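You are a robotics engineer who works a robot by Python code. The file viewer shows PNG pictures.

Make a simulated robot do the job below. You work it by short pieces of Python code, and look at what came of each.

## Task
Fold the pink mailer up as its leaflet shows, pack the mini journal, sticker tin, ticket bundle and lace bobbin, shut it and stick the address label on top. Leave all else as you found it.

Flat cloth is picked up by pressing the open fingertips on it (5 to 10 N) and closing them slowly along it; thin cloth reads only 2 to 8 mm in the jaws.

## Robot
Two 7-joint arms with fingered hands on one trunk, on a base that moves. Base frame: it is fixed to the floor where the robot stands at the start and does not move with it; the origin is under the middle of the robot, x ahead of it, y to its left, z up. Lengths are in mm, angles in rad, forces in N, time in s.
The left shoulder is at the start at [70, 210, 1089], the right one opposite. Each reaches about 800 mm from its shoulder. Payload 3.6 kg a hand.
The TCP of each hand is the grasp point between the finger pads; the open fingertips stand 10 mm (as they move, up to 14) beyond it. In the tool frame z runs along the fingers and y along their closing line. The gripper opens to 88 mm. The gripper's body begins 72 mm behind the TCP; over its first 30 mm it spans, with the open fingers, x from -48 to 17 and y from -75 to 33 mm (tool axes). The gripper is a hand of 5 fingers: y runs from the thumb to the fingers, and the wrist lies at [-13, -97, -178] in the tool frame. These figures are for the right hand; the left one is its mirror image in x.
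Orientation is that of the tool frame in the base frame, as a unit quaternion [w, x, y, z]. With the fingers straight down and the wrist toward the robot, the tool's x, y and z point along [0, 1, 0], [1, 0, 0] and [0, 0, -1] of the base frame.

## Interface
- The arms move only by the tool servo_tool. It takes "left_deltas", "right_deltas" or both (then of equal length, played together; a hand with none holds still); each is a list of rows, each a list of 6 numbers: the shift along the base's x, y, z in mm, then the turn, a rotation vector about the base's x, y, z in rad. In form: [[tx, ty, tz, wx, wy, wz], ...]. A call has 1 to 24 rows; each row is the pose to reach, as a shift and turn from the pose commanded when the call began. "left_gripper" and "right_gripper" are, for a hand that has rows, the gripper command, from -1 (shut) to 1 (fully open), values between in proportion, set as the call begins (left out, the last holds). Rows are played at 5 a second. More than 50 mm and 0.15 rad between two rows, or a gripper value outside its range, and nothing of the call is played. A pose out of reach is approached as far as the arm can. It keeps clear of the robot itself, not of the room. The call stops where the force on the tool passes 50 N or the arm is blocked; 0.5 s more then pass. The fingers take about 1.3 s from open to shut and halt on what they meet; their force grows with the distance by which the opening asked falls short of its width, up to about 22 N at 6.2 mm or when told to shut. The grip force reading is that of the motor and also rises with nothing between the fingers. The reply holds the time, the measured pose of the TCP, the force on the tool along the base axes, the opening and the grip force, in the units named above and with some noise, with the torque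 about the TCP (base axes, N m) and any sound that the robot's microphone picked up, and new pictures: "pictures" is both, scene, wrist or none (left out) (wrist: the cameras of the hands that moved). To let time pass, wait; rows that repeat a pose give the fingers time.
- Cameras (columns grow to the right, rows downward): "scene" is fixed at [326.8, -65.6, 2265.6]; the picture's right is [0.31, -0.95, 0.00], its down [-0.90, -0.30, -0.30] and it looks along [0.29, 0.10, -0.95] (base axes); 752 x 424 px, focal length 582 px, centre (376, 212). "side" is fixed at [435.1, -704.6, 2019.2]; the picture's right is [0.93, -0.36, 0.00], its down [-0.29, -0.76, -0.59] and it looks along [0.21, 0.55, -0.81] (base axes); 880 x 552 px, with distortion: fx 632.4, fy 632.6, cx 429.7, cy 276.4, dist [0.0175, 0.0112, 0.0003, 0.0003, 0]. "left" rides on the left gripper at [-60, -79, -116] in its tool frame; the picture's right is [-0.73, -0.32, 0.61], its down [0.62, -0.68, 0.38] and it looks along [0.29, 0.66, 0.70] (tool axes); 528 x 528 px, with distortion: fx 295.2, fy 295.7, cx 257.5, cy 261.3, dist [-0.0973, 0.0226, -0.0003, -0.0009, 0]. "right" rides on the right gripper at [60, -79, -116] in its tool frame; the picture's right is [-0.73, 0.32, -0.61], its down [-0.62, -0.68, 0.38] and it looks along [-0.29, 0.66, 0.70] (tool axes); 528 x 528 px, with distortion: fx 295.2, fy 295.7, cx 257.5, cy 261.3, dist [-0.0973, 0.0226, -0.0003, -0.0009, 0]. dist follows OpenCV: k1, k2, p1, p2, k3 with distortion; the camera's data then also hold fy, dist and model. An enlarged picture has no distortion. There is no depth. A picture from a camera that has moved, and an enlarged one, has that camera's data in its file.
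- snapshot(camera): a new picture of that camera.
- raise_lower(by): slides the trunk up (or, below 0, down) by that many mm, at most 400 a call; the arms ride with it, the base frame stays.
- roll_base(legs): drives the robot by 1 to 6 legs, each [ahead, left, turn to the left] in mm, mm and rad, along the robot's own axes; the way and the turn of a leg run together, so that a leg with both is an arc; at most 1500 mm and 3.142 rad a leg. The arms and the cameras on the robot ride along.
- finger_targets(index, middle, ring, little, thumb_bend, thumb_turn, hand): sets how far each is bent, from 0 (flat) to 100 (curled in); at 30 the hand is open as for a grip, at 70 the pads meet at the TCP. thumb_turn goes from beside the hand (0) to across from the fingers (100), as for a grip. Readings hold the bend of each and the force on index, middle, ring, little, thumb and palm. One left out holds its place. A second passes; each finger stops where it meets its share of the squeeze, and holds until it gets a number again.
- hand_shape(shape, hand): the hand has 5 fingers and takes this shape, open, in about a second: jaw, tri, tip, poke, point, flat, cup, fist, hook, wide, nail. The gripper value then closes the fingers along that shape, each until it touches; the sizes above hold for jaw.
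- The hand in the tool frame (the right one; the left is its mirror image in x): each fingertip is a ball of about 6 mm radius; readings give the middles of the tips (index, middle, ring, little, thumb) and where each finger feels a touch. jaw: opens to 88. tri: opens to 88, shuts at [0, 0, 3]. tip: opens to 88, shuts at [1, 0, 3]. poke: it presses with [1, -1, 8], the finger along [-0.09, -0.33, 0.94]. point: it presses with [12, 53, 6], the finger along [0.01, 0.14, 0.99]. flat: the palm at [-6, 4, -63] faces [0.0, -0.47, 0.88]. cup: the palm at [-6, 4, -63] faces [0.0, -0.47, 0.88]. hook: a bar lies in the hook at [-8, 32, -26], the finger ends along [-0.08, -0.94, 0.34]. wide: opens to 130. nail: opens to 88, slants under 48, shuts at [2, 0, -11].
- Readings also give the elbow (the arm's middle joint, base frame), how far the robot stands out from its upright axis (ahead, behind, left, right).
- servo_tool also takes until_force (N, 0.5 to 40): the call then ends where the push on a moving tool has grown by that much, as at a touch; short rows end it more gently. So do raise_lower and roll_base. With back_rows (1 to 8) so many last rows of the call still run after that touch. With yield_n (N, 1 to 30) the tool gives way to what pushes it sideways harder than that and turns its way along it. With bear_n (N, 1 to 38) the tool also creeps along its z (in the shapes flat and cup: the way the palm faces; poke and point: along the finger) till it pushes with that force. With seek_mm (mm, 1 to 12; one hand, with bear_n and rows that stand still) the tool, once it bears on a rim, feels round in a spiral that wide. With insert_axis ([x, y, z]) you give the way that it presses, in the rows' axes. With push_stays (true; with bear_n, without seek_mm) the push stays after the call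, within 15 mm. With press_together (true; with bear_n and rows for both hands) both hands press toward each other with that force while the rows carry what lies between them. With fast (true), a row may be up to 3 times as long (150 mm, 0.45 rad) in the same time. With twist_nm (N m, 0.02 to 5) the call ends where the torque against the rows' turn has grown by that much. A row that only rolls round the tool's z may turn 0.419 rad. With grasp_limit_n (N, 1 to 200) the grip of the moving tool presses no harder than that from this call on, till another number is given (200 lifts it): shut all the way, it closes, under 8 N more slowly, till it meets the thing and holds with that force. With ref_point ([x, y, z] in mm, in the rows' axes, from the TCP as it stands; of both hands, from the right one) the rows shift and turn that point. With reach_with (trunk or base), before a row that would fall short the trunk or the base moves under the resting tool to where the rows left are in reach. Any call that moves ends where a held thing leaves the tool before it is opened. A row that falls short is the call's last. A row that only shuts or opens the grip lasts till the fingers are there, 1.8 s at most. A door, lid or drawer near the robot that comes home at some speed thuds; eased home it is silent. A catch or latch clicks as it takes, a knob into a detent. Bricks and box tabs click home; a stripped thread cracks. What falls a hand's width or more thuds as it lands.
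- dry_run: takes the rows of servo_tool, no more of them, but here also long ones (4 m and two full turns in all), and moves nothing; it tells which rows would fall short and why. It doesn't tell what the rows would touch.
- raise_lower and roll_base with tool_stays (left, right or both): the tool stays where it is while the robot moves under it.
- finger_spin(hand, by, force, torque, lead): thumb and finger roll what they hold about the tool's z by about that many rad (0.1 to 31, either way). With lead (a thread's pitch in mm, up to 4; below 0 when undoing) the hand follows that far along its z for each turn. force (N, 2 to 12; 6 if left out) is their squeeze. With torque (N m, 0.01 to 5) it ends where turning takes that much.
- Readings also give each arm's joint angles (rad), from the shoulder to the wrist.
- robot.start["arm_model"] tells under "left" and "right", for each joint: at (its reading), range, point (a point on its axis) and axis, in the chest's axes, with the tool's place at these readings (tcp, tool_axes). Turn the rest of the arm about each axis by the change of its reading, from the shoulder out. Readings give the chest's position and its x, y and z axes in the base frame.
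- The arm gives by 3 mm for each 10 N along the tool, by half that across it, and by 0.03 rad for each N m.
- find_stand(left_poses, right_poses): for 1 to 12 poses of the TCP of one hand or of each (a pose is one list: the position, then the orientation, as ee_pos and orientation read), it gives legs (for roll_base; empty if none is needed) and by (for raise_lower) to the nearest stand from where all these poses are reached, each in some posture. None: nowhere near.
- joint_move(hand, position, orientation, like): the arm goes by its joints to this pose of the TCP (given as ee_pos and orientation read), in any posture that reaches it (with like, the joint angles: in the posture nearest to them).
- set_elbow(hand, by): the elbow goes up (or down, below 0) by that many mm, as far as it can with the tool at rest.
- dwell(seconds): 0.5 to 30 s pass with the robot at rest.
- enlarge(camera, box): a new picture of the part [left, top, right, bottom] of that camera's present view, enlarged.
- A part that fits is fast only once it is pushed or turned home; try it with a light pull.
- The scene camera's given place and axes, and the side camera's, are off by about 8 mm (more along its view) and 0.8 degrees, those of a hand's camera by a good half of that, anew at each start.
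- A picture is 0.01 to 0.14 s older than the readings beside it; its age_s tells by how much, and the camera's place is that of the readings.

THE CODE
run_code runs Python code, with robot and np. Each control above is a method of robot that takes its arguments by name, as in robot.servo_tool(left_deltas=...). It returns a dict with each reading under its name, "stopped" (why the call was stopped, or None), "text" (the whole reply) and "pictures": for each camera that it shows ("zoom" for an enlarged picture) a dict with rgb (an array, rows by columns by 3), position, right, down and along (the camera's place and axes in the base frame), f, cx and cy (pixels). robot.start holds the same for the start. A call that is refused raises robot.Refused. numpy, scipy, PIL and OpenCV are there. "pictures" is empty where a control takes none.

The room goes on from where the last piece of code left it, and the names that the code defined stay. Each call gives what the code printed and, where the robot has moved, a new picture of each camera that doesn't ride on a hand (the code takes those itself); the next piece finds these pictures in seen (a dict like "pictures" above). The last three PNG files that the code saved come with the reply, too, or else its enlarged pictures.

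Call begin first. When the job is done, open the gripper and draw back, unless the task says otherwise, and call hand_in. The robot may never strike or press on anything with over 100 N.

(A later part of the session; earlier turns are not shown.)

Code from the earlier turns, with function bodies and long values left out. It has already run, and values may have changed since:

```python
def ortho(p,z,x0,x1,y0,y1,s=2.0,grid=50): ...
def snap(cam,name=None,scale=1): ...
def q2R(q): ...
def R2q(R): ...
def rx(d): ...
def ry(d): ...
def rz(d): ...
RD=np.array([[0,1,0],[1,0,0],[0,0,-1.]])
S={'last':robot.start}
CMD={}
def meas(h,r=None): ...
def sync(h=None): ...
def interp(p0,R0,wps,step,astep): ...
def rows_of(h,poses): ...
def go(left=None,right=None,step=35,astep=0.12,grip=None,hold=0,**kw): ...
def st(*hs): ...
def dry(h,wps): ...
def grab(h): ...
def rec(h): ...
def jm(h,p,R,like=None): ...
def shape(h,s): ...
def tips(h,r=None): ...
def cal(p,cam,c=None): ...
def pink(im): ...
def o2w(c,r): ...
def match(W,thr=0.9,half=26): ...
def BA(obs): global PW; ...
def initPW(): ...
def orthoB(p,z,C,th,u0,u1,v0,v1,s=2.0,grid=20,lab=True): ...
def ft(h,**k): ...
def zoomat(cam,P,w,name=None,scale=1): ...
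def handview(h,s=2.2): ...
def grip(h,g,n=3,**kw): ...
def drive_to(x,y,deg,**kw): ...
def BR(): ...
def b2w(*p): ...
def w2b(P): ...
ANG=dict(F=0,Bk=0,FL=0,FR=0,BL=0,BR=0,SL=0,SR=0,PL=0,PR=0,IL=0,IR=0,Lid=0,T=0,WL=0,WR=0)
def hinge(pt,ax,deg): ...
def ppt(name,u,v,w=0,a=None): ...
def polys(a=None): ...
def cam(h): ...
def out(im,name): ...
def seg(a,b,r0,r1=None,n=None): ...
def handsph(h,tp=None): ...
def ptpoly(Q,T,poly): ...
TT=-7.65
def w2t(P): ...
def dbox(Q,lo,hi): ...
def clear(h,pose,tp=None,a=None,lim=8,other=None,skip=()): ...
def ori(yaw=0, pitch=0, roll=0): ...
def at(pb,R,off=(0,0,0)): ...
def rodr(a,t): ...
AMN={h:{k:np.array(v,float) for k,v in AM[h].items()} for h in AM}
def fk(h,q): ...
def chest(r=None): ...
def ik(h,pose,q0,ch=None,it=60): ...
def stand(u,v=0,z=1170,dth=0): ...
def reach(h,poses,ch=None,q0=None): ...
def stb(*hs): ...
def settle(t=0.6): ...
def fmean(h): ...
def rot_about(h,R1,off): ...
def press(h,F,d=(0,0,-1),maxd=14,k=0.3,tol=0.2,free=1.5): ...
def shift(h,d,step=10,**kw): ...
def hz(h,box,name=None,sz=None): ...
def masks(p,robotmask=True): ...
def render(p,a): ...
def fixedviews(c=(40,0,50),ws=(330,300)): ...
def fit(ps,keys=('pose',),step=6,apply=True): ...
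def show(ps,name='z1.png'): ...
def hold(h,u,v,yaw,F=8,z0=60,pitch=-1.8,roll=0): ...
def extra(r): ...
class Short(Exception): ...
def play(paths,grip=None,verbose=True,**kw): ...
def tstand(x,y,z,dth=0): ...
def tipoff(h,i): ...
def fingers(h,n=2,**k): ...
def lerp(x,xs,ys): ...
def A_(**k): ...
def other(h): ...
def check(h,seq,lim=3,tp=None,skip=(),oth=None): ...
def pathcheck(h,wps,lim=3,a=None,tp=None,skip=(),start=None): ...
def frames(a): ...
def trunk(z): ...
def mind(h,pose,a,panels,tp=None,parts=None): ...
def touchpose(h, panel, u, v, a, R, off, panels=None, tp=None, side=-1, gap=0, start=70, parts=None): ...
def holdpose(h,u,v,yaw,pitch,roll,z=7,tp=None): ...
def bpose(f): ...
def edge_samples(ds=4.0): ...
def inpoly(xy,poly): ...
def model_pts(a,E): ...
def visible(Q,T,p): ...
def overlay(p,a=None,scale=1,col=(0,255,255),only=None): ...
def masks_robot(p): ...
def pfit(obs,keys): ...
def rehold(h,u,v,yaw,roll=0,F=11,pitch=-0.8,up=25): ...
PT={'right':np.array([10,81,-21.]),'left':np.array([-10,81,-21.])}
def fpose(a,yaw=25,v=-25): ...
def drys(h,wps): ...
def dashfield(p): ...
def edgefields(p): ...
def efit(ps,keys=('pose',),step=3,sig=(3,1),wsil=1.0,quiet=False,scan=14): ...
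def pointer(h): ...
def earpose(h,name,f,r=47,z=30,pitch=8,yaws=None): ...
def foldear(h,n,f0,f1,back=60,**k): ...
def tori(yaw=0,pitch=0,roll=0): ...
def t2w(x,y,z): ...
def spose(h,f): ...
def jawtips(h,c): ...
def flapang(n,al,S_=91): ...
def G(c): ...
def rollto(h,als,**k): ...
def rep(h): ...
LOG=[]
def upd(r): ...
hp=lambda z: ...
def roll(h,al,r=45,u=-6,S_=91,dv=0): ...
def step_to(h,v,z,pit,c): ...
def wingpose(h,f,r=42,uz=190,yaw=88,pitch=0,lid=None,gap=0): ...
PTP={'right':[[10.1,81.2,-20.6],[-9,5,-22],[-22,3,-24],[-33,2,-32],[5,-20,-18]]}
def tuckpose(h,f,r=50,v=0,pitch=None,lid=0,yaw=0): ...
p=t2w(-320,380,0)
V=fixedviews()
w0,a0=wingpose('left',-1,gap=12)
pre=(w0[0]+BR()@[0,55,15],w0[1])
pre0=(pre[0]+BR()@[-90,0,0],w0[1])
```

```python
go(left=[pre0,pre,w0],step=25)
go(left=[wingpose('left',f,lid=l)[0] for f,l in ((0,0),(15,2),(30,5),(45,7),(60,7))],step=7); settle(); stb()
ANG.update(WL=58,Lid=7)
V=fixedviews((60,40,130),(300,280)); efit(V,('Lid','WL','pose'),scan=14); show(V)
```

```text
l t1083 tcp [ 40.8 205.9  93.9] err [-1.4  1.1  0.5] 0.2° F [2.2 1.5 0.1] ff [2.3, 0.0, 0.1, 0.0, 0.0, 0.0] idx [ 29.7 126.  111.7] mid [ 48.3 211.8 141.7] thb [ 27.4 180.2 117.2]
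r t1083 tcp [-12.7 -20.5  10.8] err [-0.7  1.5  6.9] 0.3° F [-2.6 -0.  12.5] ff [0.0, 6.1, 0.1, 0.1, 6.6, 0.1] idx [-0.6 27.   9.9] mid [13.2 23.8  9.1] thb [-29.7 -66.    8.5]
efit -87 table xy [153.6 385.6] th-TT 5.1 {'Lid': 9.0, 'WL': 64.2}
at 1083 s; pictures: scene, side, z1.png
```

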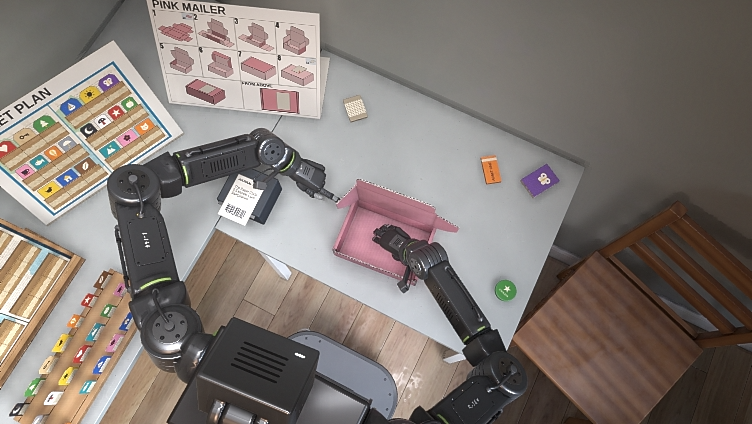

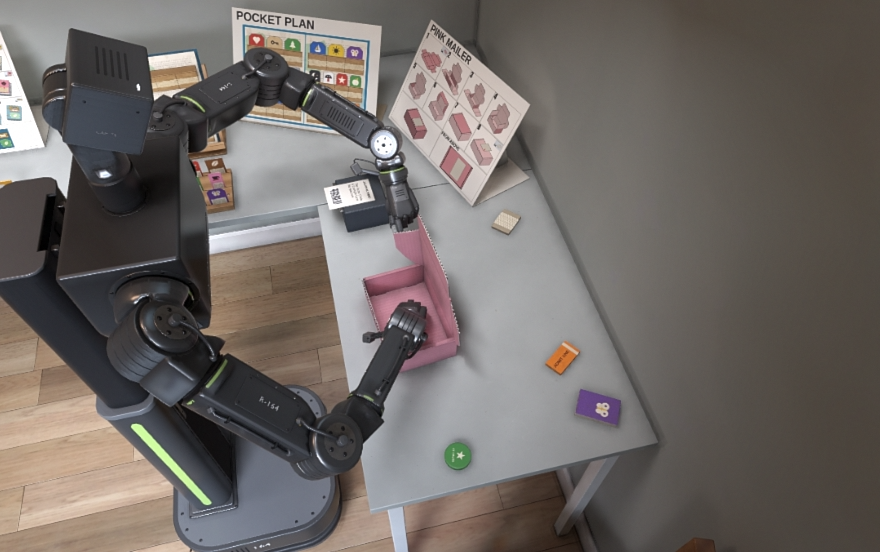

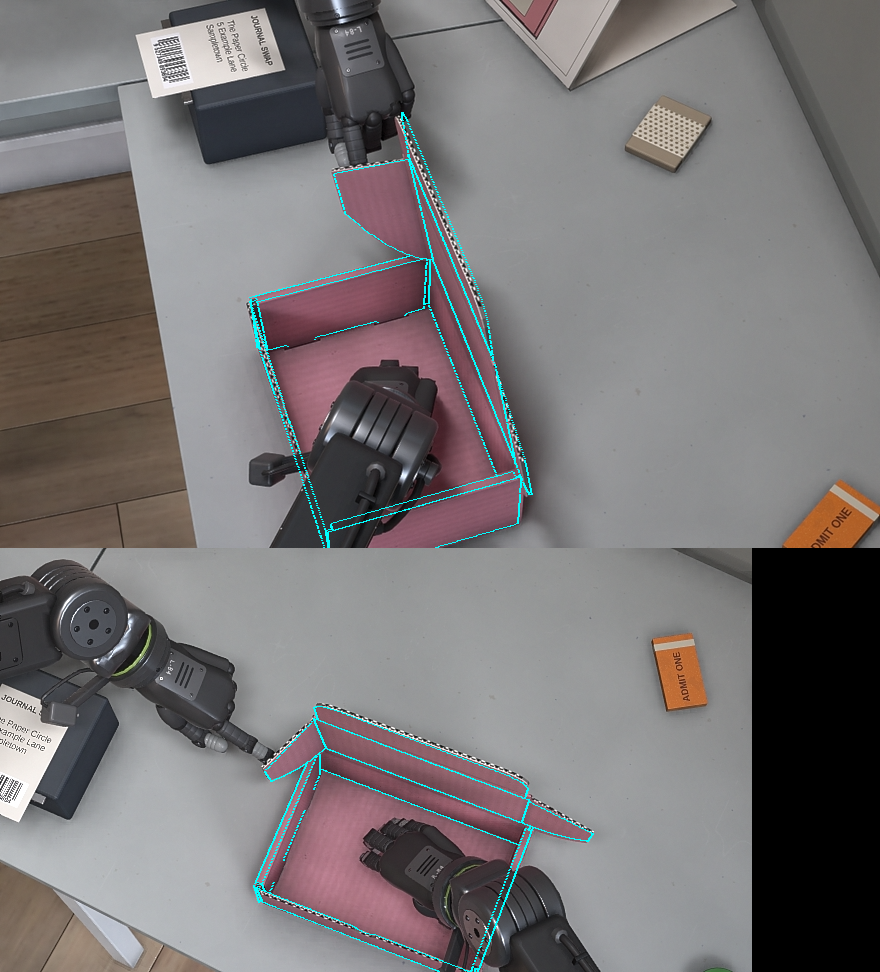

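```python
def wingfold(h,seq,back):
    n='WL' if h=='left' else 'WR'; s=1 if h=='left' else -1
    go(**{h:[wingpose(h,f,lid=l)[0] for f,l in seq]},step=7); settle(); stb()
    ANG[n]=seq[-1][0]; ANG['Lid']=seq[-1][1]
    V1=fixedviews((60,s*40,130),(300,280)); efit(V1,('Lid',n),scan=12); o1=[overlay(p) for p in V1]
    go(**{h:[wingpose(h,f,lid=l)[0] for f,l in back]},step=7); settle(); stb(h)
    ANG[n]-=36
    V2=fixedviews((60,s*40,130),(300,280)); efit(V2,('Lid',n,'pose'),scan=14); o2=[overlay(p) for p in V2]
    out(np.hstack([o1[1],o2[1]]),'z1.png'); out(np.vstack([o1[0],o2[0]]),'z2.png'); return V2
V=wingfold('left',[(75,6),(90,4),(105,1),(118,-2)],[(105,-1),(90,0),(70,0)])
```

```text
l t1088 tcp [ 40.7 165.1  99.5] err [-1.6  0.9  0.3] 0.2° F [-0.5  1.8 -0.8] ff [1.3, 0.0, 0.0, 0.0, 0.0, 0.0] idx [ 26.4  81.8 124.3] mid [ 48.3 171.1 147.3] thb [ 27.4 139.5 122.9]
r t1088 tcp [-10.9 -23.2   9.2] err [0.4 0.1 5.3] 0.6° F [ 1.5 -1.9 12.2] ff [0.0, 6.4, 0.0, 0.1, 5.4, 0.1] idx [ 1.2 24.2  8.3] mid [15.  21.   7.5] thb [-27.1 -68.4   7.4]
efit 131 table xy [153.6 385.6] th-TT 5.1 {'Lid': -0.2, 'WL': 122.5}
l t1093 tcp [ 42.3 199.5  98.4] err [-1.4  0.9  0.6] 0.2° F [ 0.3 -0.1 -0.3] ff [0.0, 0.0, 0.1, 0.0, 0.0, 0.0] idx [ 35.7 117.8 118.6] mid [ 49.9 205.4 146.2] thb [ 29.  173.8 121.7]
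efit -372 table xy [156.5 384.7] th-TT 4.3 {'Lid': -2.8, 'WL': 84.8}
at 1094 s; pictures: scene, side, z1.png, z2.png
```

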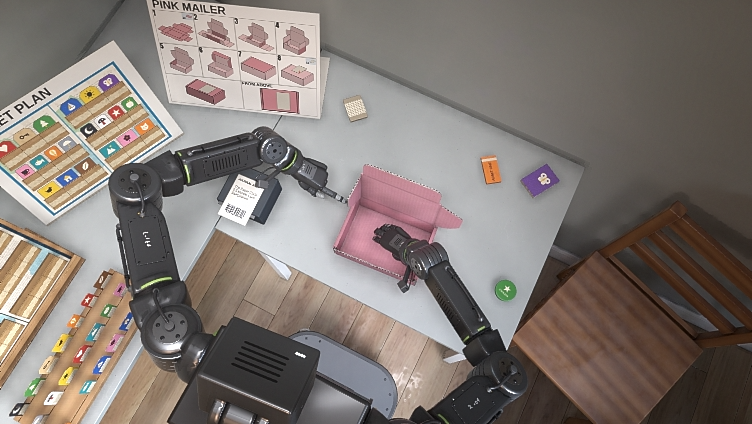

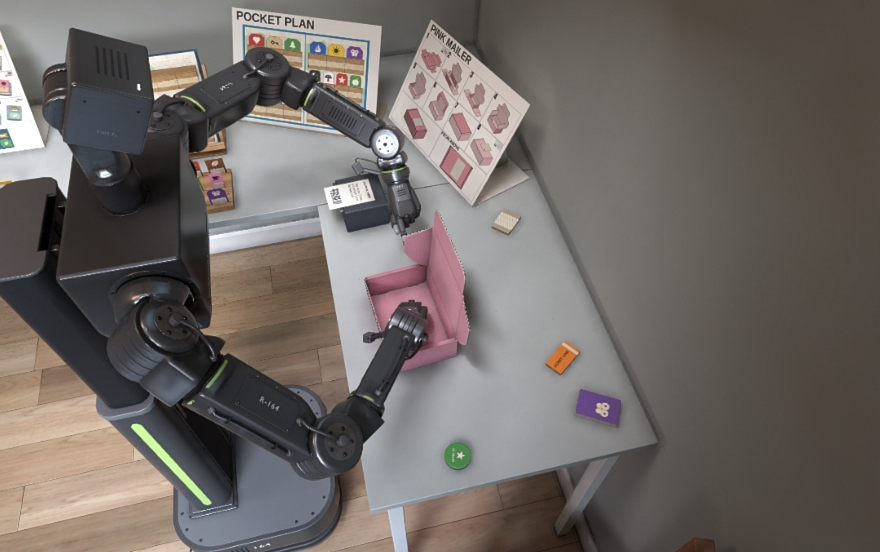

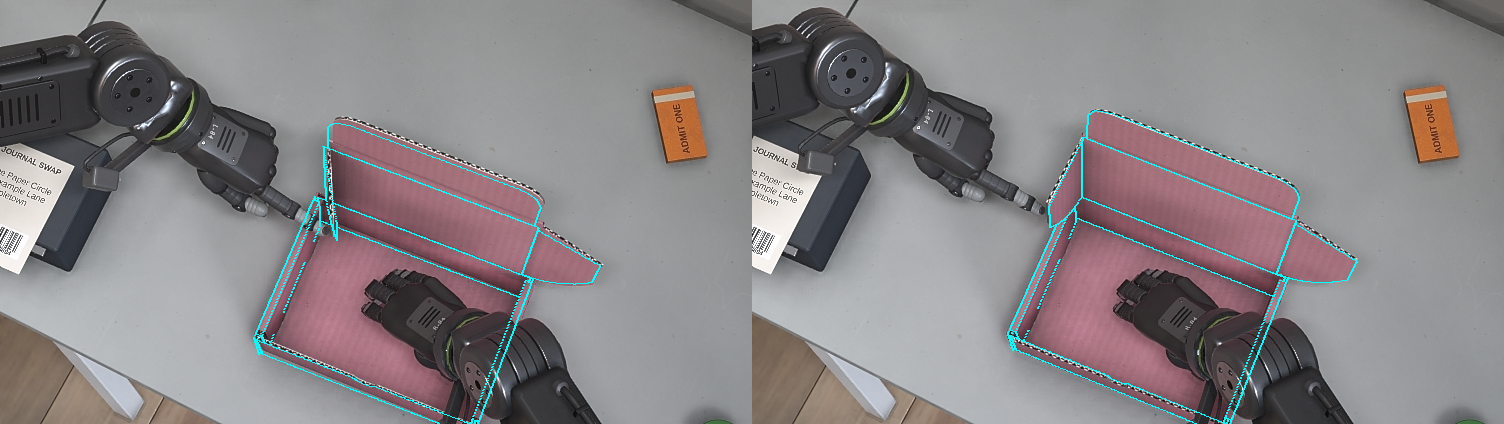

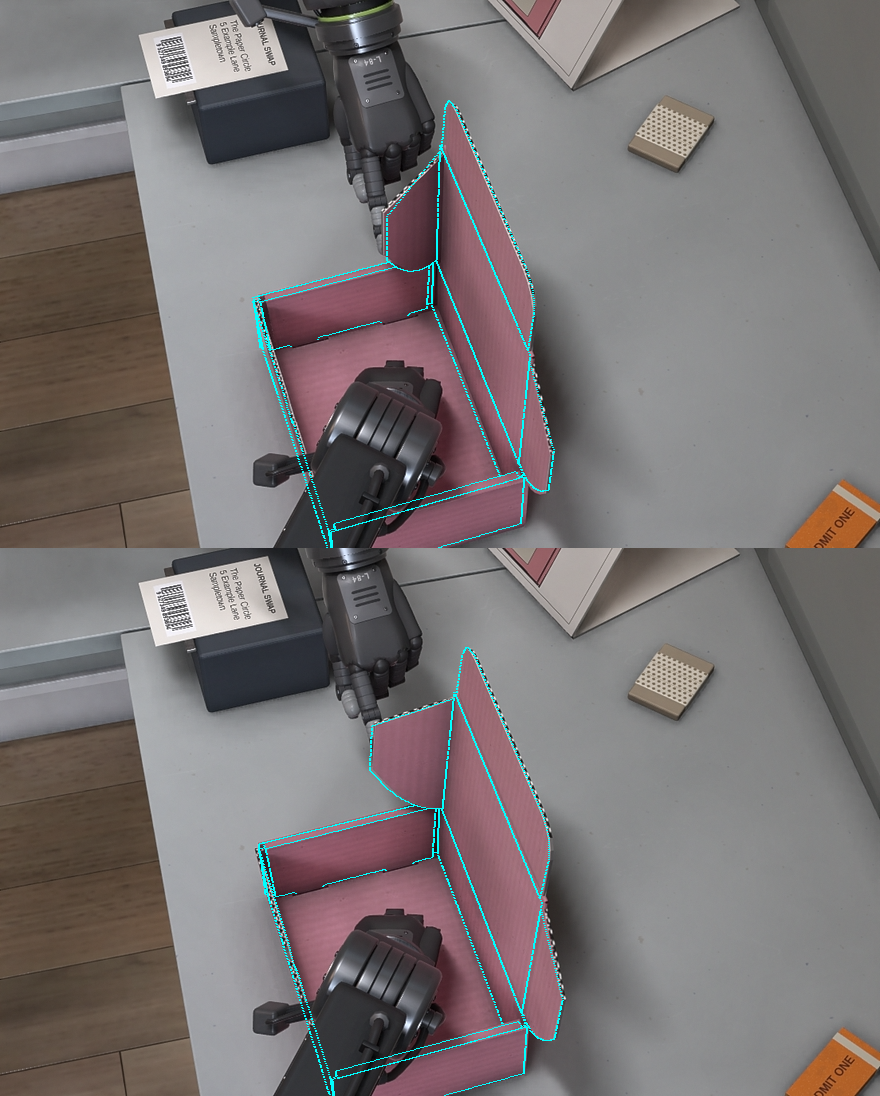

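```python
shift('right',(0,0,110),step=16)
go(right=at((-20,-245,140),ori(88,0)))
shift('left',(-60,25,30),step=20)
shape('left','jaw'); grip('left',1,n=3)
hp=[holdpose('left',-20,22,-55,-1.5,2,z=115),holdpose('left',-20,22,-55,-1.5,2,z=13)]
pre=(hp[0][0]+BR()@[-25,120,0],hp[0][1])
print(pathcheck('left',[pre]+hp,lim=10),drys('left',[pre]+hp))
print(clear('left',hp[1],a=A_(Lid=12),lim=12))
```

```text
{'ring-WL': 6.6, 'little-WL': -4.2, 'index-base': 6.9, 'index-table': 8.4, 'middle-base': 6.1, 'middle-table': 7.6, 'ring-base': 9.2, 'thumb-base': 5.2, 'thumb-table': 6.7} every row is in reach
{'index-base': 6.9, 'index-table': 8.4, 'middle-base': 6.1, 'middle-table': 7.6, 'ring-base': 9.2, 'ring-table': 10.7, 'thumb-base': 5.2, 'thumb-table': 6.7}
at 1106 s; pictures: scene, side
```

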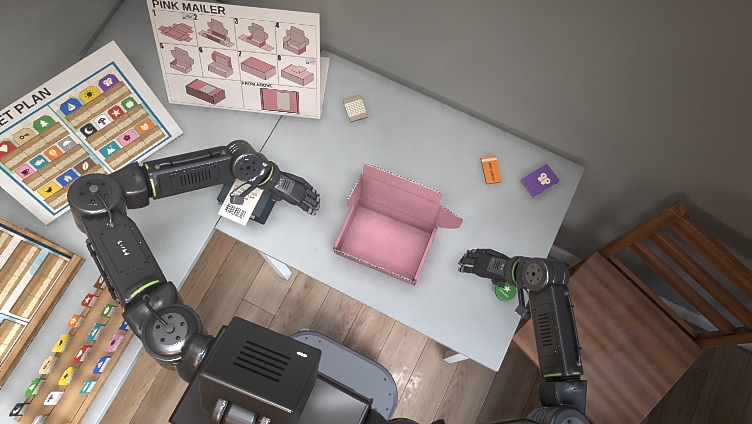

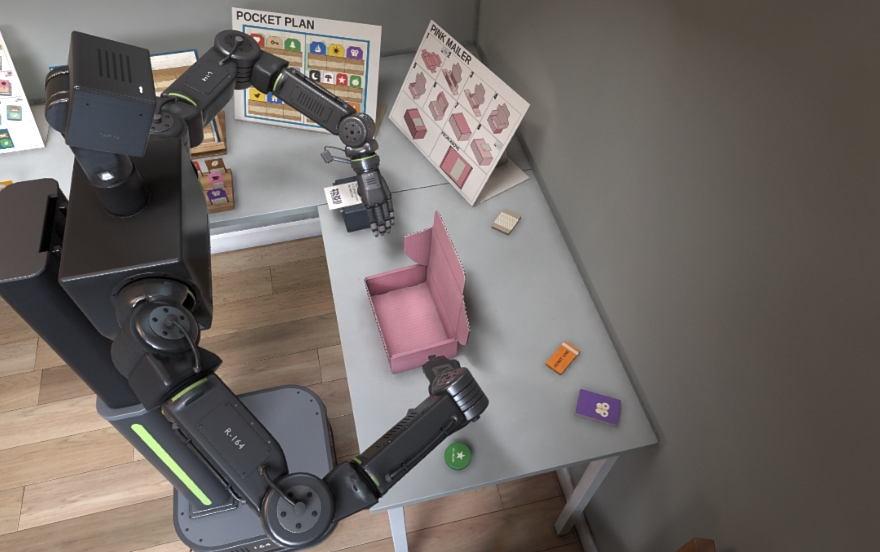

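```python
pre=(hp[0][0]+BR()@[-60,130,0],hp[0][1]); pre2=(hp[0][0]+BR()@[-55,10,0],hp[0][1])
c=pathcheck('left',[pre,pre2,hp[0]],lim=10); print(c); assert not c
go(left=[pre,pre2,hp[0]])
hold('left',-17,20,-58,F=13,z0=110,pitch=-1.5,roll=2)
pointer('right'); PTP['right']=[list(x) for x in S['last']['right_fingertips']]
V=fixedviews(); efit(V,('pose','Lid','WR','WL'),scan=6)
w0,a0=wingpose('right',ANG['WR'],gap=12)
pre=(w0[0]+BR()@[0,-55,15],w0[1]); pre0=(pre[0]+BR()@[-100,0,0],w0[1])
print(w2b(w0[0]),pathcheck('right',[pre0,pre,w0]),drys('right',[pre0,pre,w0]))
check('right',[(f,)+wingpose('right',f) for f in (0,30,60,90,120,130)],lim=6)
```

```text
{}
l t1122 tcp [-19.6  21.3   9.9] err [-2.6  1.3  5.3] 0.3° F [-0.   3.1 11.8] ff [0.0, 5.4, 0.1, 0.0, 6.6, 0.0] idx [  2.2 -23.2   9.1] mid [ 15.3 -17.9   8.7] thb [-46.6  62.    7.8]
[[9.5, 81.0, -21.0], [-8.2, -5.9, -47.0], [-20.7, -8.4, -53.1], [-31.3, -8.7, -56.0], [15.1, 26.7, -22.9]] [0.909, 1.004, -1.058, 1.616, 1.824, -1.237, -1.201]
efit -403 table xy [156.6 383.7] th-TT 4.4 {'Lid': -2.8, 'WR': 2.0, 'WL': 84.2}
[ 101.896 -220.984   96.868] {} every row is in reach
0 ik 0 0.19 {'index-WR': 0.0}
30 ik 0 0.25 {'index-WR': 0.0}
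60 ik 0 0.3 {'index-WR': 0.0}
90 ik 0 0.34 {'index-WR': 0.0}
120 ik 0 0.35 {'index-WR': 0.0}
130 ik 0 0.35 {'index-WR': 0.0}
at 1130 s; pictures: scene, side, 1224_zoom.png, 1225_zoom.png
```

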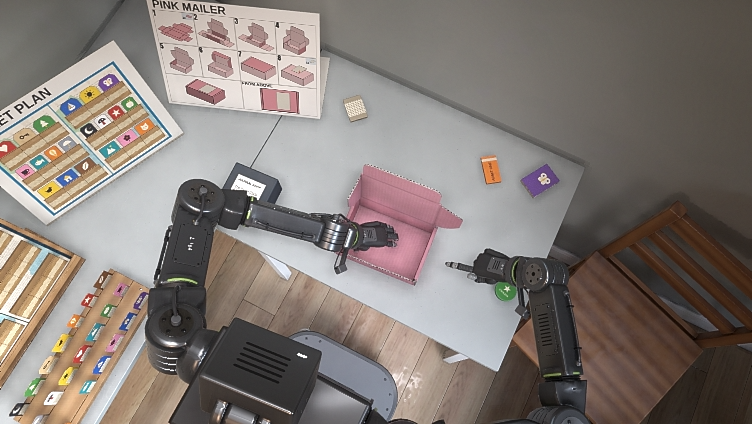

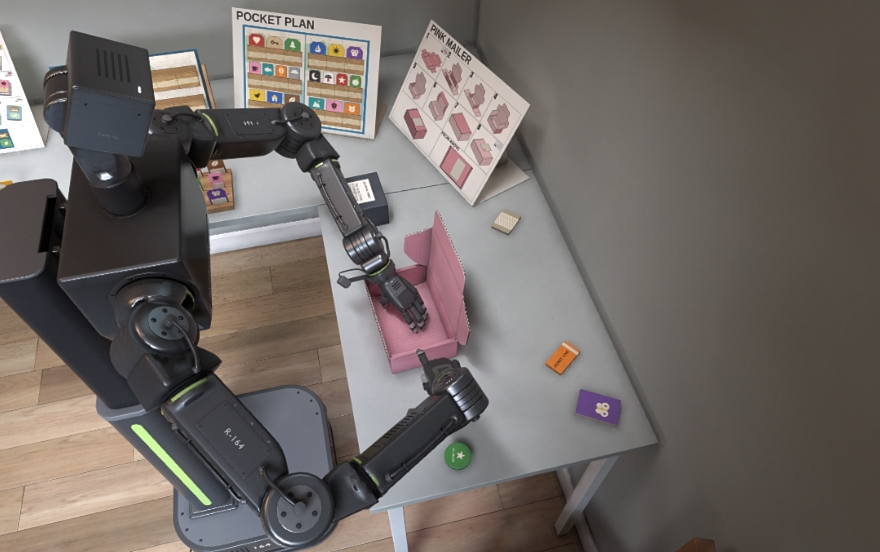

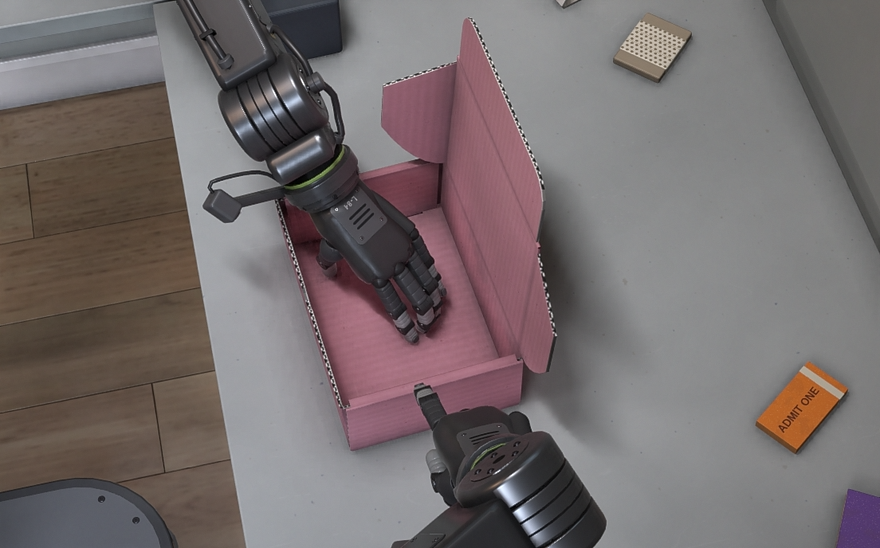

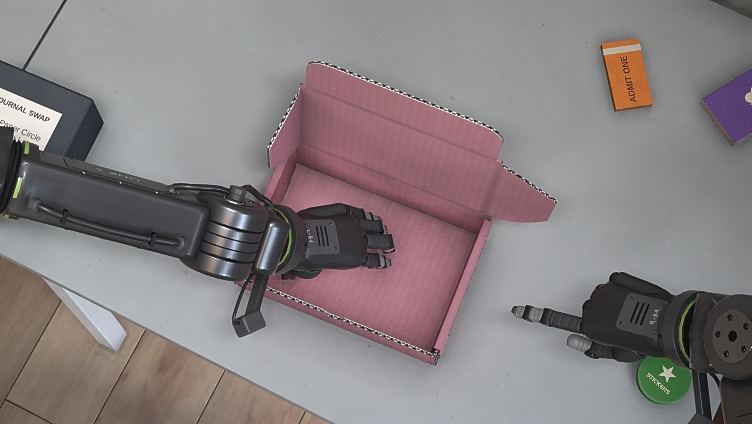

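```python
go(right=[pre0,pre,w0],step=25)
V=wingfold('right',[(2,-2),(15,0),(30,4),(45,7),(60,8),(75,7),(90,4),(105,1),(120,-2)],[(105,-1),(90,0),(70,0)])
```

```text
l t1140 tcp [-18.2  19.5   8.8] err [-1.1 -1.6  4.2] 0.3° F [ 2.   2.2 11.4] ff [0.0, 5.5, 0.1, 0.0, 6.1, 0.0] idx [  3.6 -25.1   8. ] mid [ 16.4 -19.3   7.6] thb [-43.7  60.1   6.5]
r t1140 tcp [  40.9 -161.4  100.9] err [-1.3  1.7  0.6] 0.2° F [-1.4 -1.7 -0.2] ff [1.8, 0.0, 0.0, 0.0, 0.0, 0.0] idx [ 39.9 -76.1 126.5] mid [  48.7 -167.6  147.9] thb [  26.7 -134.2  123.7]
efit 122 table xy [156.6 383.7] th-TT 4.4 {'Lid': -7.2, 'WR': 126.2}
r t1146 tcp [  42.9 -197.4  101.6] err [-0.1  1.6  2.7] 0.2° F [-0.3 -0.1 -0.1] ff [0.0, 0.1, 0.0, 0.1, 0.1, 0.1] idx [  33.1 -115.4  123.1] mid [  50.8 -203.6  148.6] thb [  28.8 -170.2  124.5]
efit -242 table xy [158.7 385. ] th-TT 5.4 {'Lid': -7.2, 'WR': 72.5}
at 1146 s; pictures: scene, side, z1.png, z2.png
```

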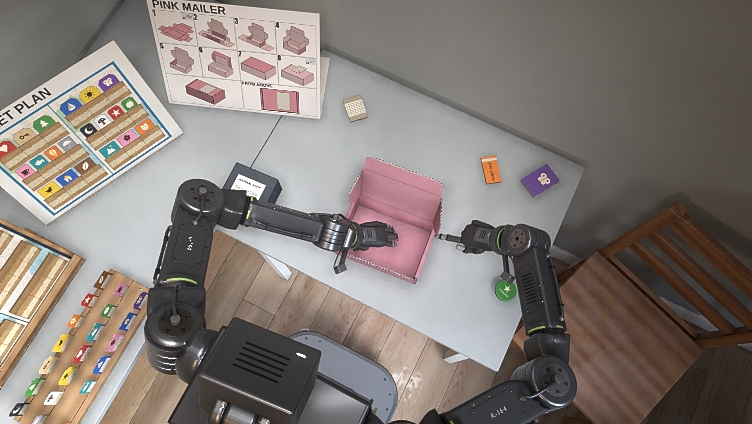

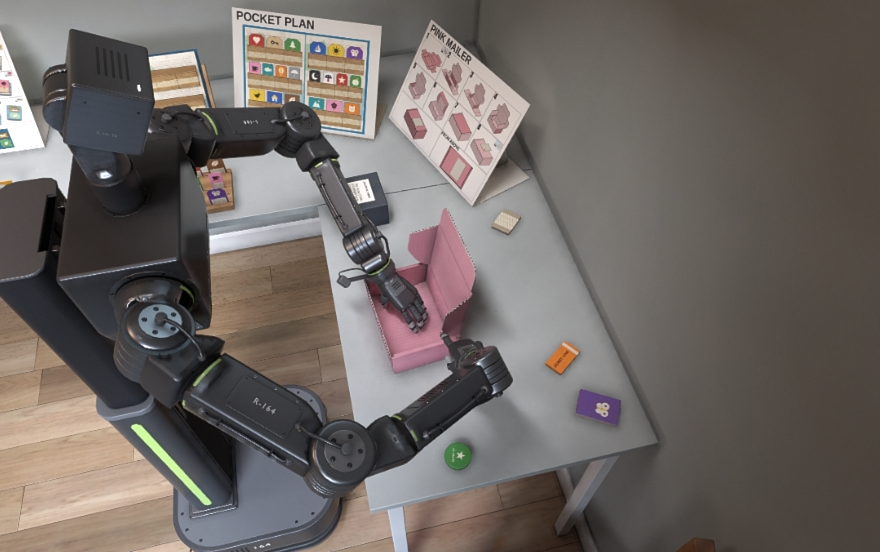

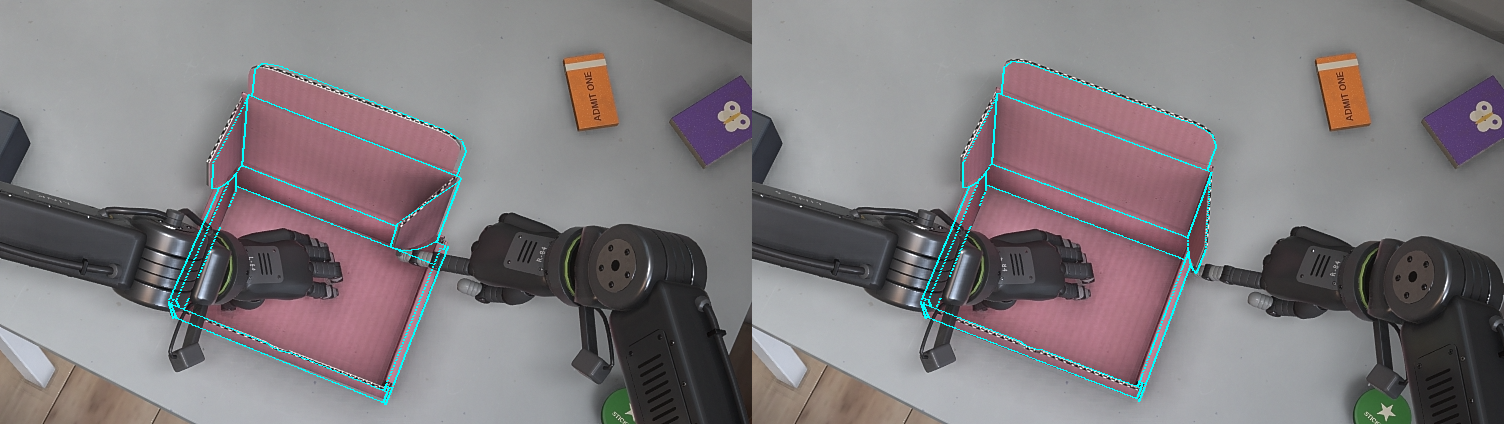

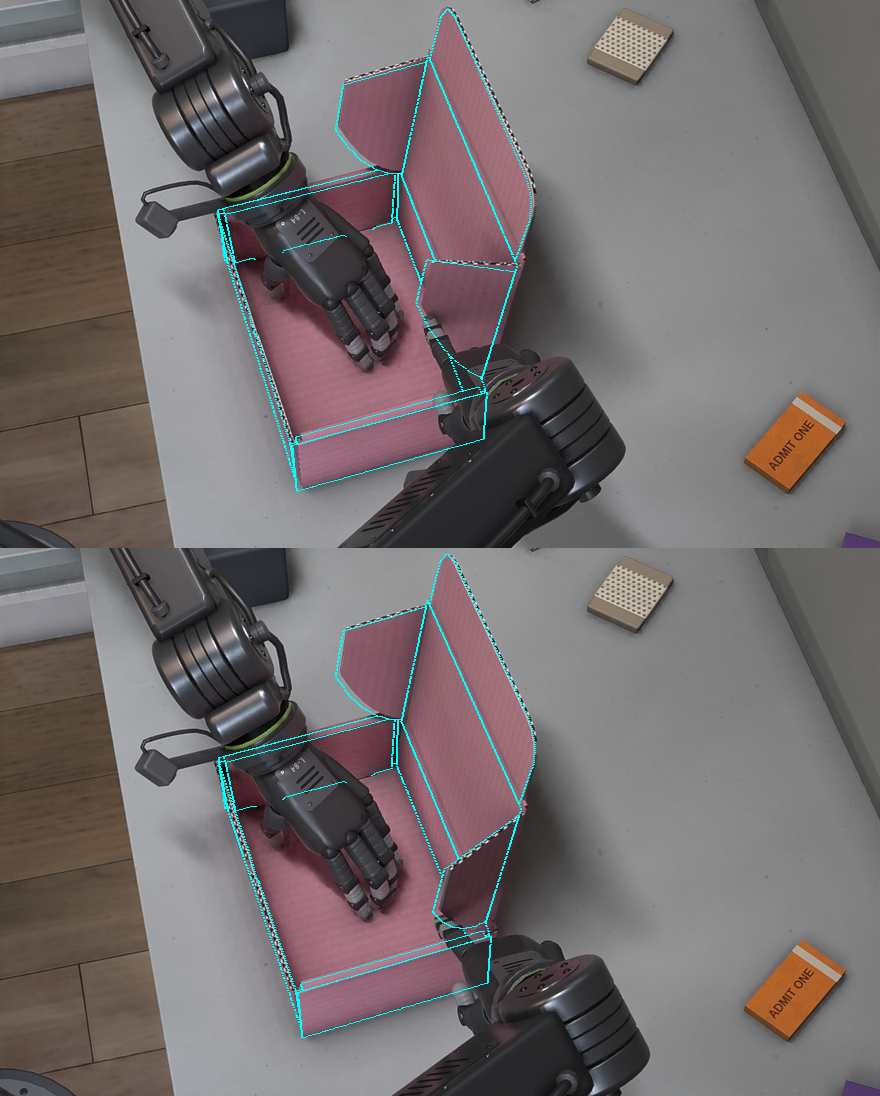

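```python
import functools
def wingfold(h,seq,back,spring=45,**k):
    n='WL' if h=='left' else 'WR'; s=1 if h=='left' else -1
    wp=[wingpose(h,f,lid=l,**k)[0] for f,l in seq]
    print(clear(h,wp[-1],a=A_(**{n:seq[-1][0],'Lid':seq[-1][1]}),other=other(h)))
    go(**{h:wp},step=7); settle(); stb()
    ANG[n]=seq[-1][0]; ANG['Lid']=seq[-1][1]
    V1=fixedviews((60,s*40,130),(300,280)); efit(V1,('Lid',n,'pose'),scan=12); o1=[overlay(p) for p in V1]
    go(**{h:[wingpose(h,f,lid=l,**k)[0] for f,l in back]},step=7); settle(); stb(h)
    ANG[n]-=spring
    V2=fixedviews((60,s*40,130),(300,280)); efit(V2,('Lid',n,'pose'),scan=18); o2=[overlay(p) for p in V2]
    out(np.hstack([o1[1],o2[1]]),'z1.png'); out(np.vstack([o1[0],o2[0]]),'z2.png'); return V2
V=wingfold('right',[(68,-7),(85,-7),(100,-7),(115,-8),(127,-9),(135,-10)],[(120,-9),(105,-8),(90,-8),(75,-8),(62,-8)],uz=197,r=42)
```

```text
{'index-WR': 1.8}
l t1152 tcp [-20.6  19.5  10.5] err [-1.7 -0.8  5.9] 0.3° F [ 2.4  1.  11.3] ff [0.0, 4.8, 0.1, 0.0, 6.8, 0.0] idx [  0.4 -25.5   9.7] mid [ 12.3 -18.5   8.4] thb [-45.8  59.4   8.1]
r t1152 tcp [  54.7 -152.5  111.1] err [-1.5  0.8  0.3] 0.3° F [-2.3 -0.7 -1.1] ff [2.5, 0.0, 0.0, 0.0, 0.0, 0.0] idx [ 50.8 -69.6 134.1] mid [  62.5 -158.6  158.1] thb [  40.3 -125.3  133.9]
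efit -64 table xy [159.7 385.5] th-TT 6.2 {'Lid': -18.8, 'WR': 126.2}
r t1158 tcp [  53.7 -202.5  109.6] err [-0.9  1.5 -0.3] 0.3° F [-0.1  0.2  0.3] ff [0.1, 0.0, 0.1, 0.0, 0.0, 0.1] idx [  46.9 -121.6  129.9] mid [  61.6 -208.7  156.6] thb [  39.6 -175.2  132.5]
efit -249 table xy [159.5 385.2] th-TT 6.2 {'Lid': -8.0, 'WR': 95.5}
at 1158 s; pictures: scene, side, z1.png, z2.png
```

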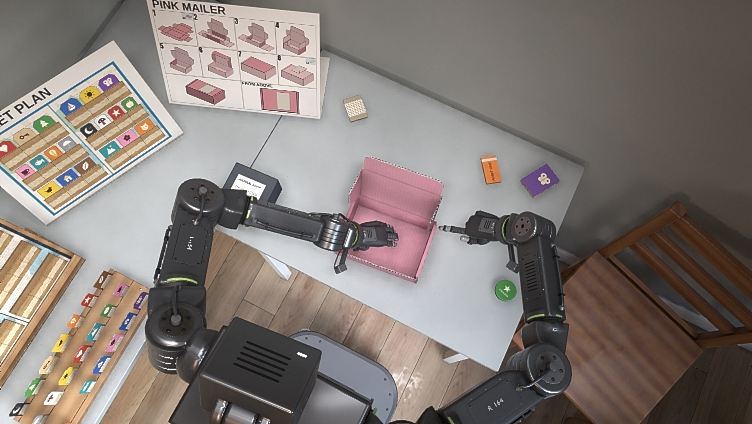

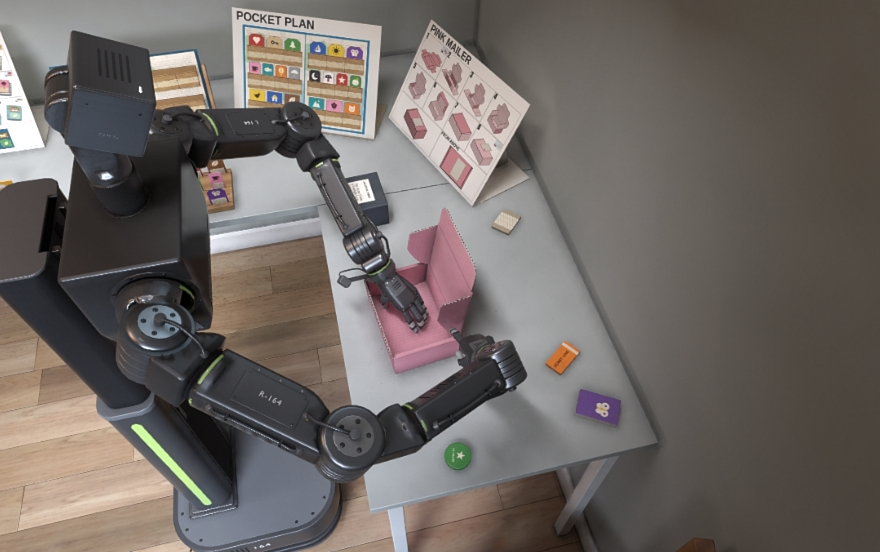

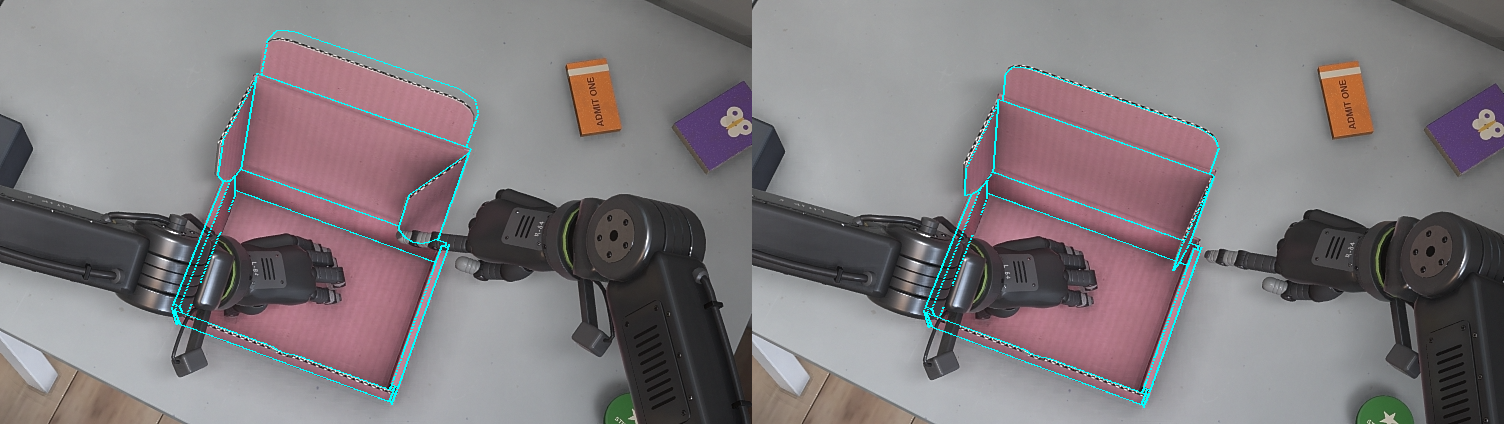

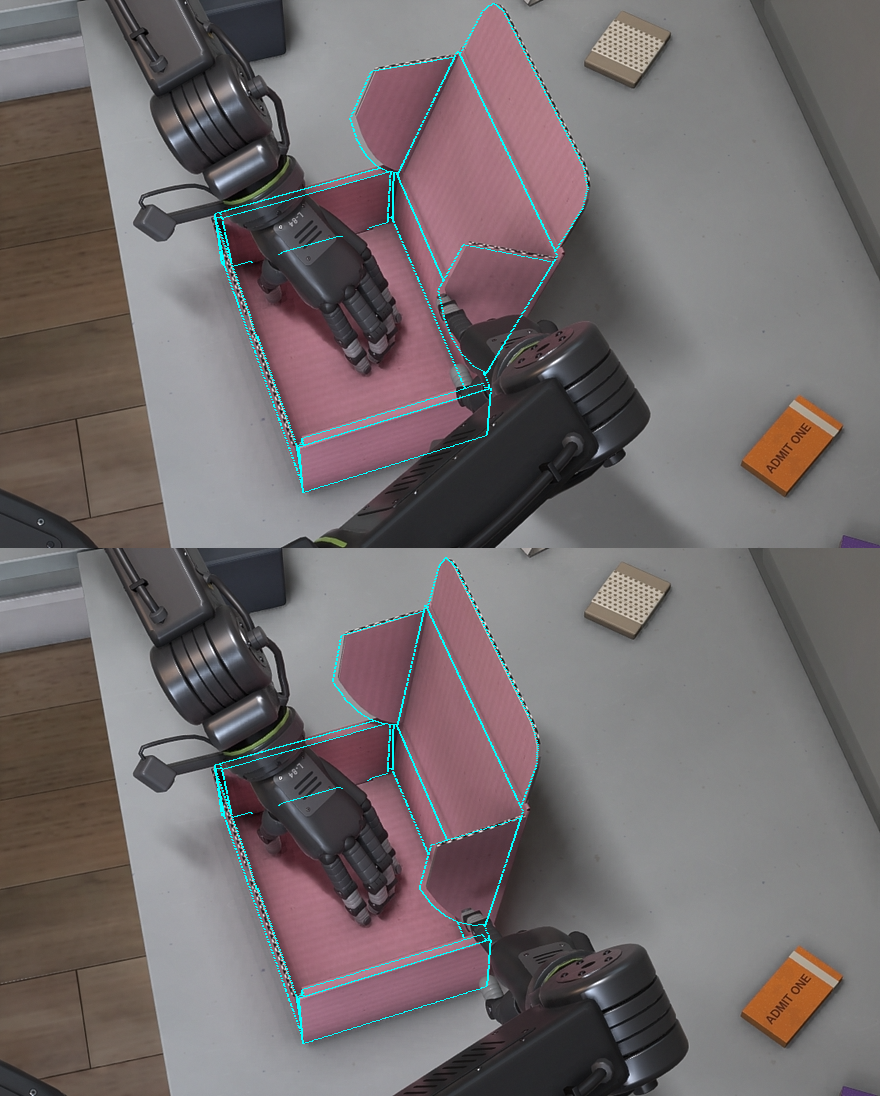

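```python
ANG.update(T=0)
def tuckR(pitch,roll): return BR()@ry(pitch)@rx(roll)@RD
def tuckpose(f,pitch,roll,v,r=50,lid=-8):
    a=A_(T=f,Lid=lid); return at(ppt('T',281+r,v,0,a),tuckR(pitch,roll),(0,0,3)),a
print(np.round(AMN['right']['range'],2).tolist())
res=[]
for sz in (1250,1150,1050):
  for sx in (-317,-380):
    ch=tstand(sx,378,sz)
    hl=reach('left',[CMD['left']],ch)[0]
    for roll in (0,20,40,60):
        seq=[tuckpose(f,-f*0.65+5,roll,-60)[0] for f in (0,20,40,60,80,95,110)]
        q0=ik('right',seq[0],S['last']['right_joint angles'],ch,it=120)[0]
        o,q=reach('right',seq,ch,q0)
        print(sz,sx,roll,'hold',hl,o,np.round(q,1))
```

```text
[[-1.15, 2.97], [-0.4, 2.57], [-2.57, 2.57], [0.03, 2.51], [-2.86, 2.86], [-1.41, 1.41], [-3.0, 3.0]]
1250 -317 0 hold [(0, 0.78)] [(0, 0.32), (0, 0.29), (0, 0.18), (0, 0.01), (0, 0.26), (0, 0.47), (0, 0.6)] [ 0.2  0.4 -0.9  1.9 -1.4 -0.8  1.6]
1250 -317 20 hold [(0, 0.78)] [(0, 0.45), (0, 0.49), (0, 0.46), (0, 0.38), (0, 0.4), (0, 0.48), (0, 0.62)] [ 0.3  0.6 -1.   1.9 -1.4 -0.7  2.1]
1250 -317 40 hold [(0, 0.78)] [(0, 0.66), (0, 0.67), (0, 0.54), (0, 0.49), (0, 0.54), (0, 0.63), (0, 0.71)] [ 0.1  0.3 -0.4  1.7 -0.6  0.3  1.3]
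1250 -317 60 hold [(0, 0.78)] [(0, 0.91), (0, 0.77), (0, 0.7), (0, 0.7), (0, 0.78), (0, 0.85), (0, 0.65)] [ 0.6  0.7 -1.2  1.5  0.6  0.8  0.7]
1250 -380 0 hold [(0, 0.88)] [(0, 0.34), (0, 0.36), (0, 0.29), (0, 0.2), (0, 0.27), (0, 0.44), (0, 0.55)] [ 0.4  0.4 -1.   1.7 -1.3 -0.9  1.7]
1250 -380 20 hold [(0, 0.88)] [(0, 0.47), (0, 0.58), (0, 0.61), (0, 0.62), (0, 0.63), (0, 0.7), (0, 0.76)] [ 0.4  0.5 -0.8  1.7 -1.5 -0.5  2.2]
1250 -380 40 hold [(0, 0.88)] [(0, 0.64), (0, 0.84), (0, 0.82), (0, 0.75), (0, 0.78), (0, 0.87), (0, 0.75)] [ 0.3  0.4 -0.5  1.5 -0.2  0.4  1. ]
1250 -380 60 hold [(0, 0.88)] [(0, 0.71), (0, 0.88), (0, 0.99), (0, 0.85), (0, 0.6), (0, 0.48), (0, 0.38)] [ 0.4  0.   0.   1.2  2.1 -1.  -1.5]
1150 -317 0 hold [(0, 0.57)] [(0, 0.28), (0, 0.3), (0, 0.23), (0, 0.08), (11, 0.0), (72, 0.0), (0, 0.35)] [ 0.5  0.5 -1.   2.2 -0.9 -1.   1.3]
1150 -317 20 hold [(0, 0.57)] [(0, 0.4), (0, 0.46), (0, 0.43), (0, 0.29), (0, 0.24), (0, 0.27), (0, 0.36)] [ 0.6  0.8 -1.1  2.2 -0.9 -0.8  1.8]
1150 -317 40 hold [(0, 0.57)] [(0, 0.54), (0, 0.64), (0, 0.47), (0, 0.37), (0, 0.35), (0, 0.4), (0, 0.5)] [ 0.2  0.6 -0.5  2.  -0.7 -0.   1.6]
1150 -317 60 hold [(0, 0.57)] [(0, 0.77), (0, 0.69), (0, 0.58), (0, 0.54), (0, 0.56), (0, 0.63), (0, 0.74)] [ 0.5  0.7 -0.8  1.8  0.4  0.4  0.9]
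1150 -380 0 hold [(0, 0.7)] [(0, 0.28), (0, 0.34), (0, 0.31), (0, 0.2), (0, 0.1), (0, 0.26), (0, 0.46)] [ 0.6  0.5 -1.   1.9 -0.9 -1.   1.4]
1150 -380 20 hold [(0, 0.7)] [(0, 0.39), (0, 0.52), (0, 0.55), (0, 0.54), (0, 0.48), (0, 0.5), (0, 0.59)] [ 0.7  0.7 -1.   1.9 -0.9 -0.6  1.8]
1150 -380 40 hold [(0, 0.7)] [(0, 0.51), (0, 0.71), (0, 0.75), (0, 0.63), (0, 0.61), (0, 0.65), (0, 0.75)] [ 0.4  0.5 -0.6  1.8 -0.4  0.1  1.3]
1150 -380 60 hold [(0, 0.7)] [(0, 0.63), (0, 0.82), (0, 0.87), (0, 0.81), (0, 0.84), (0, 0.63), (0, 0.49)] [ 0.4  0.1 -0.1  1.5  1.9 -0.8 -1.1]
1050 -317 0 hold [(0, 0.44)] [(0, 0.21), (0, 0.28), (0, 0.27), (0, 0.18), (0, 0.01), (15, 0.0), (129, 0.0)] [ 2.6  0.  -2.6  2.3  0.2 -1.4  2.8]
1050 -317 20 hold [(0, 0.44)] [(0, 0.31), (0, 0.41), (0, 0.44), (0, 0.32), (0, 0.2), (0, 0.17), (0, 0.21)] [ 1.   0.8 -1.2  2.3 -0.5 -1.   1.7]
1050 -317 40 hold [(0, 0.44)] [(0, 0.44), (0, 0.6), (0, 0.52), (0, 0.36), (0, 0.29), (0, 0.29), (0, 0.34)] [ 0.6  0.8 -0.8  2.2 -0.5 -0.3  1.7]
1050 -317 60 hold [(0, 0.44)] [(0, 0.6), (0, 0.72), (0, 0.57), (0, 0.48), (0, 0.46), (0, 0.49), (0, 0.56)] [ 0.7  0.8 -0.8  2.   0.4  0.2  1.1]
1050 -380 0 hold [(0, 0.57)] [(0, 0.18), (0, 0.3), (0, 0.32), (0, 0.26), (0, 0.12), (0, 0.06), (0, 0.26)] [ 0.9  0.5 -1.1  2.1 -0.6 -1.2  1.3]
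1050 -380 20 hold [(0, 0.57)] [(0, 0.28), (0, 0.45), (0, 0.52), (0, 0.52), (0, 0.44), (0, 0.41), (0, 0.45)] [ 1.   0.8 -1.2  2.1 -0.5 -0.8  1.7]
1050 -380 40 hold [(0, 0.57)] [(0, 0.39), (0, 0.6), (0, 0.77), (0, 0.63), (0, 0.54), (0, 0.54), (0, 0.59)] [ 0.7  0.7 -0.7  1.9 -0.3 -0.2  1.5]
1050 -380 60 hold [(0, 0.57)] [(0, 0.5), (0, 0.69), (0, 0.86), (0, 0.76), (0, 0.73), (0, 0.77), (0, 0.64)] [ 0.5  0.2 -0.2  1.7  1.8 -0.6 -0.8]
at 1158 s; pictures: none, as the robot has not moved
```

```python
shift('right',(-20,-20,120),step=30)
shape('right','tip'); grip('right',G(24),n=4); print(S['last']['right_fingertips'])
V=fixedviews((60,0,150),(300,280)); HR=cam('right'); efit(V+[HR],('pose','Lid','T','WR','WL'),scan=8); show(V); out(overlay(HR),'z2.png')
RO=27
p0,a0=tuckpose(0,-ANG['Lid']*1.0,RO,-55,lid=ANG['Lid'])
up=(p0[0]-p0[1][:,2]*45,p0[1]); up2=(up[0]+BR()@[0,-110,10],p0[1])
print(w2b(p0[0]),pathcheck('right',[up2,up,p0],lim=8),drys('right',[up2,up,p0]))
tp=np.array(S['last']['right_fingertips']); tpc=tp.copy(); tpc[0]=[2,6,3]; tpc[4]=[1,-7,3]
check('right',[(f,)+tuckpose(f,pt,RO,-55,lid=l) for f,pt,l in ((15,-20,-5),(40,-35,-8),(70,-52,-10),(90,-62,-12),(110,-70,-14))],lim=8,tp=tpc)
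```

```text
[[0.9, 23.4, 3.0], [-6.5, -3.1, -38.6], [-20.5, -6.3, -46.8], [-31.9, -6.7, -51.9], [0.3, -24.8, 3.0]]
efit -215 table xy [159.5 385.2] th-TT 6.3 {'Lid': -8.0, 'T': -1.2, 'WR': 95.5, 'WL': 85.5}
[102.738 -56.362 260.553] {'middle-T': 2.2, 'ring-T': 7.7} every row is in reach
15 ik 0 0.54 {'index-T': -1.0, 'middle-T': 2.1, 'ring-T': 7.8, 'thumb-T': -0.1}
40 ik 0 0.45 {'index-T': -0.8, 'middle-T': 2.4, 'ring-T': 7.8, 'thumb-T': -0.0}
70 ik 0 0.49 {'index-T': -0.7, 'middle-T': 3.7, 'thumb-T': -0.2}
90 ik 0 0.6 {'index-T': -0.7, 'middle-T': 5.2, 'thumb-T': -0.4}
110 ik 0 0.5 {'index-T': -0.9, 'middle-T': 7.4, 'thumb-T': -0.9}
at 1167 s; pictures: scene, side, z1.png, z2.png
```

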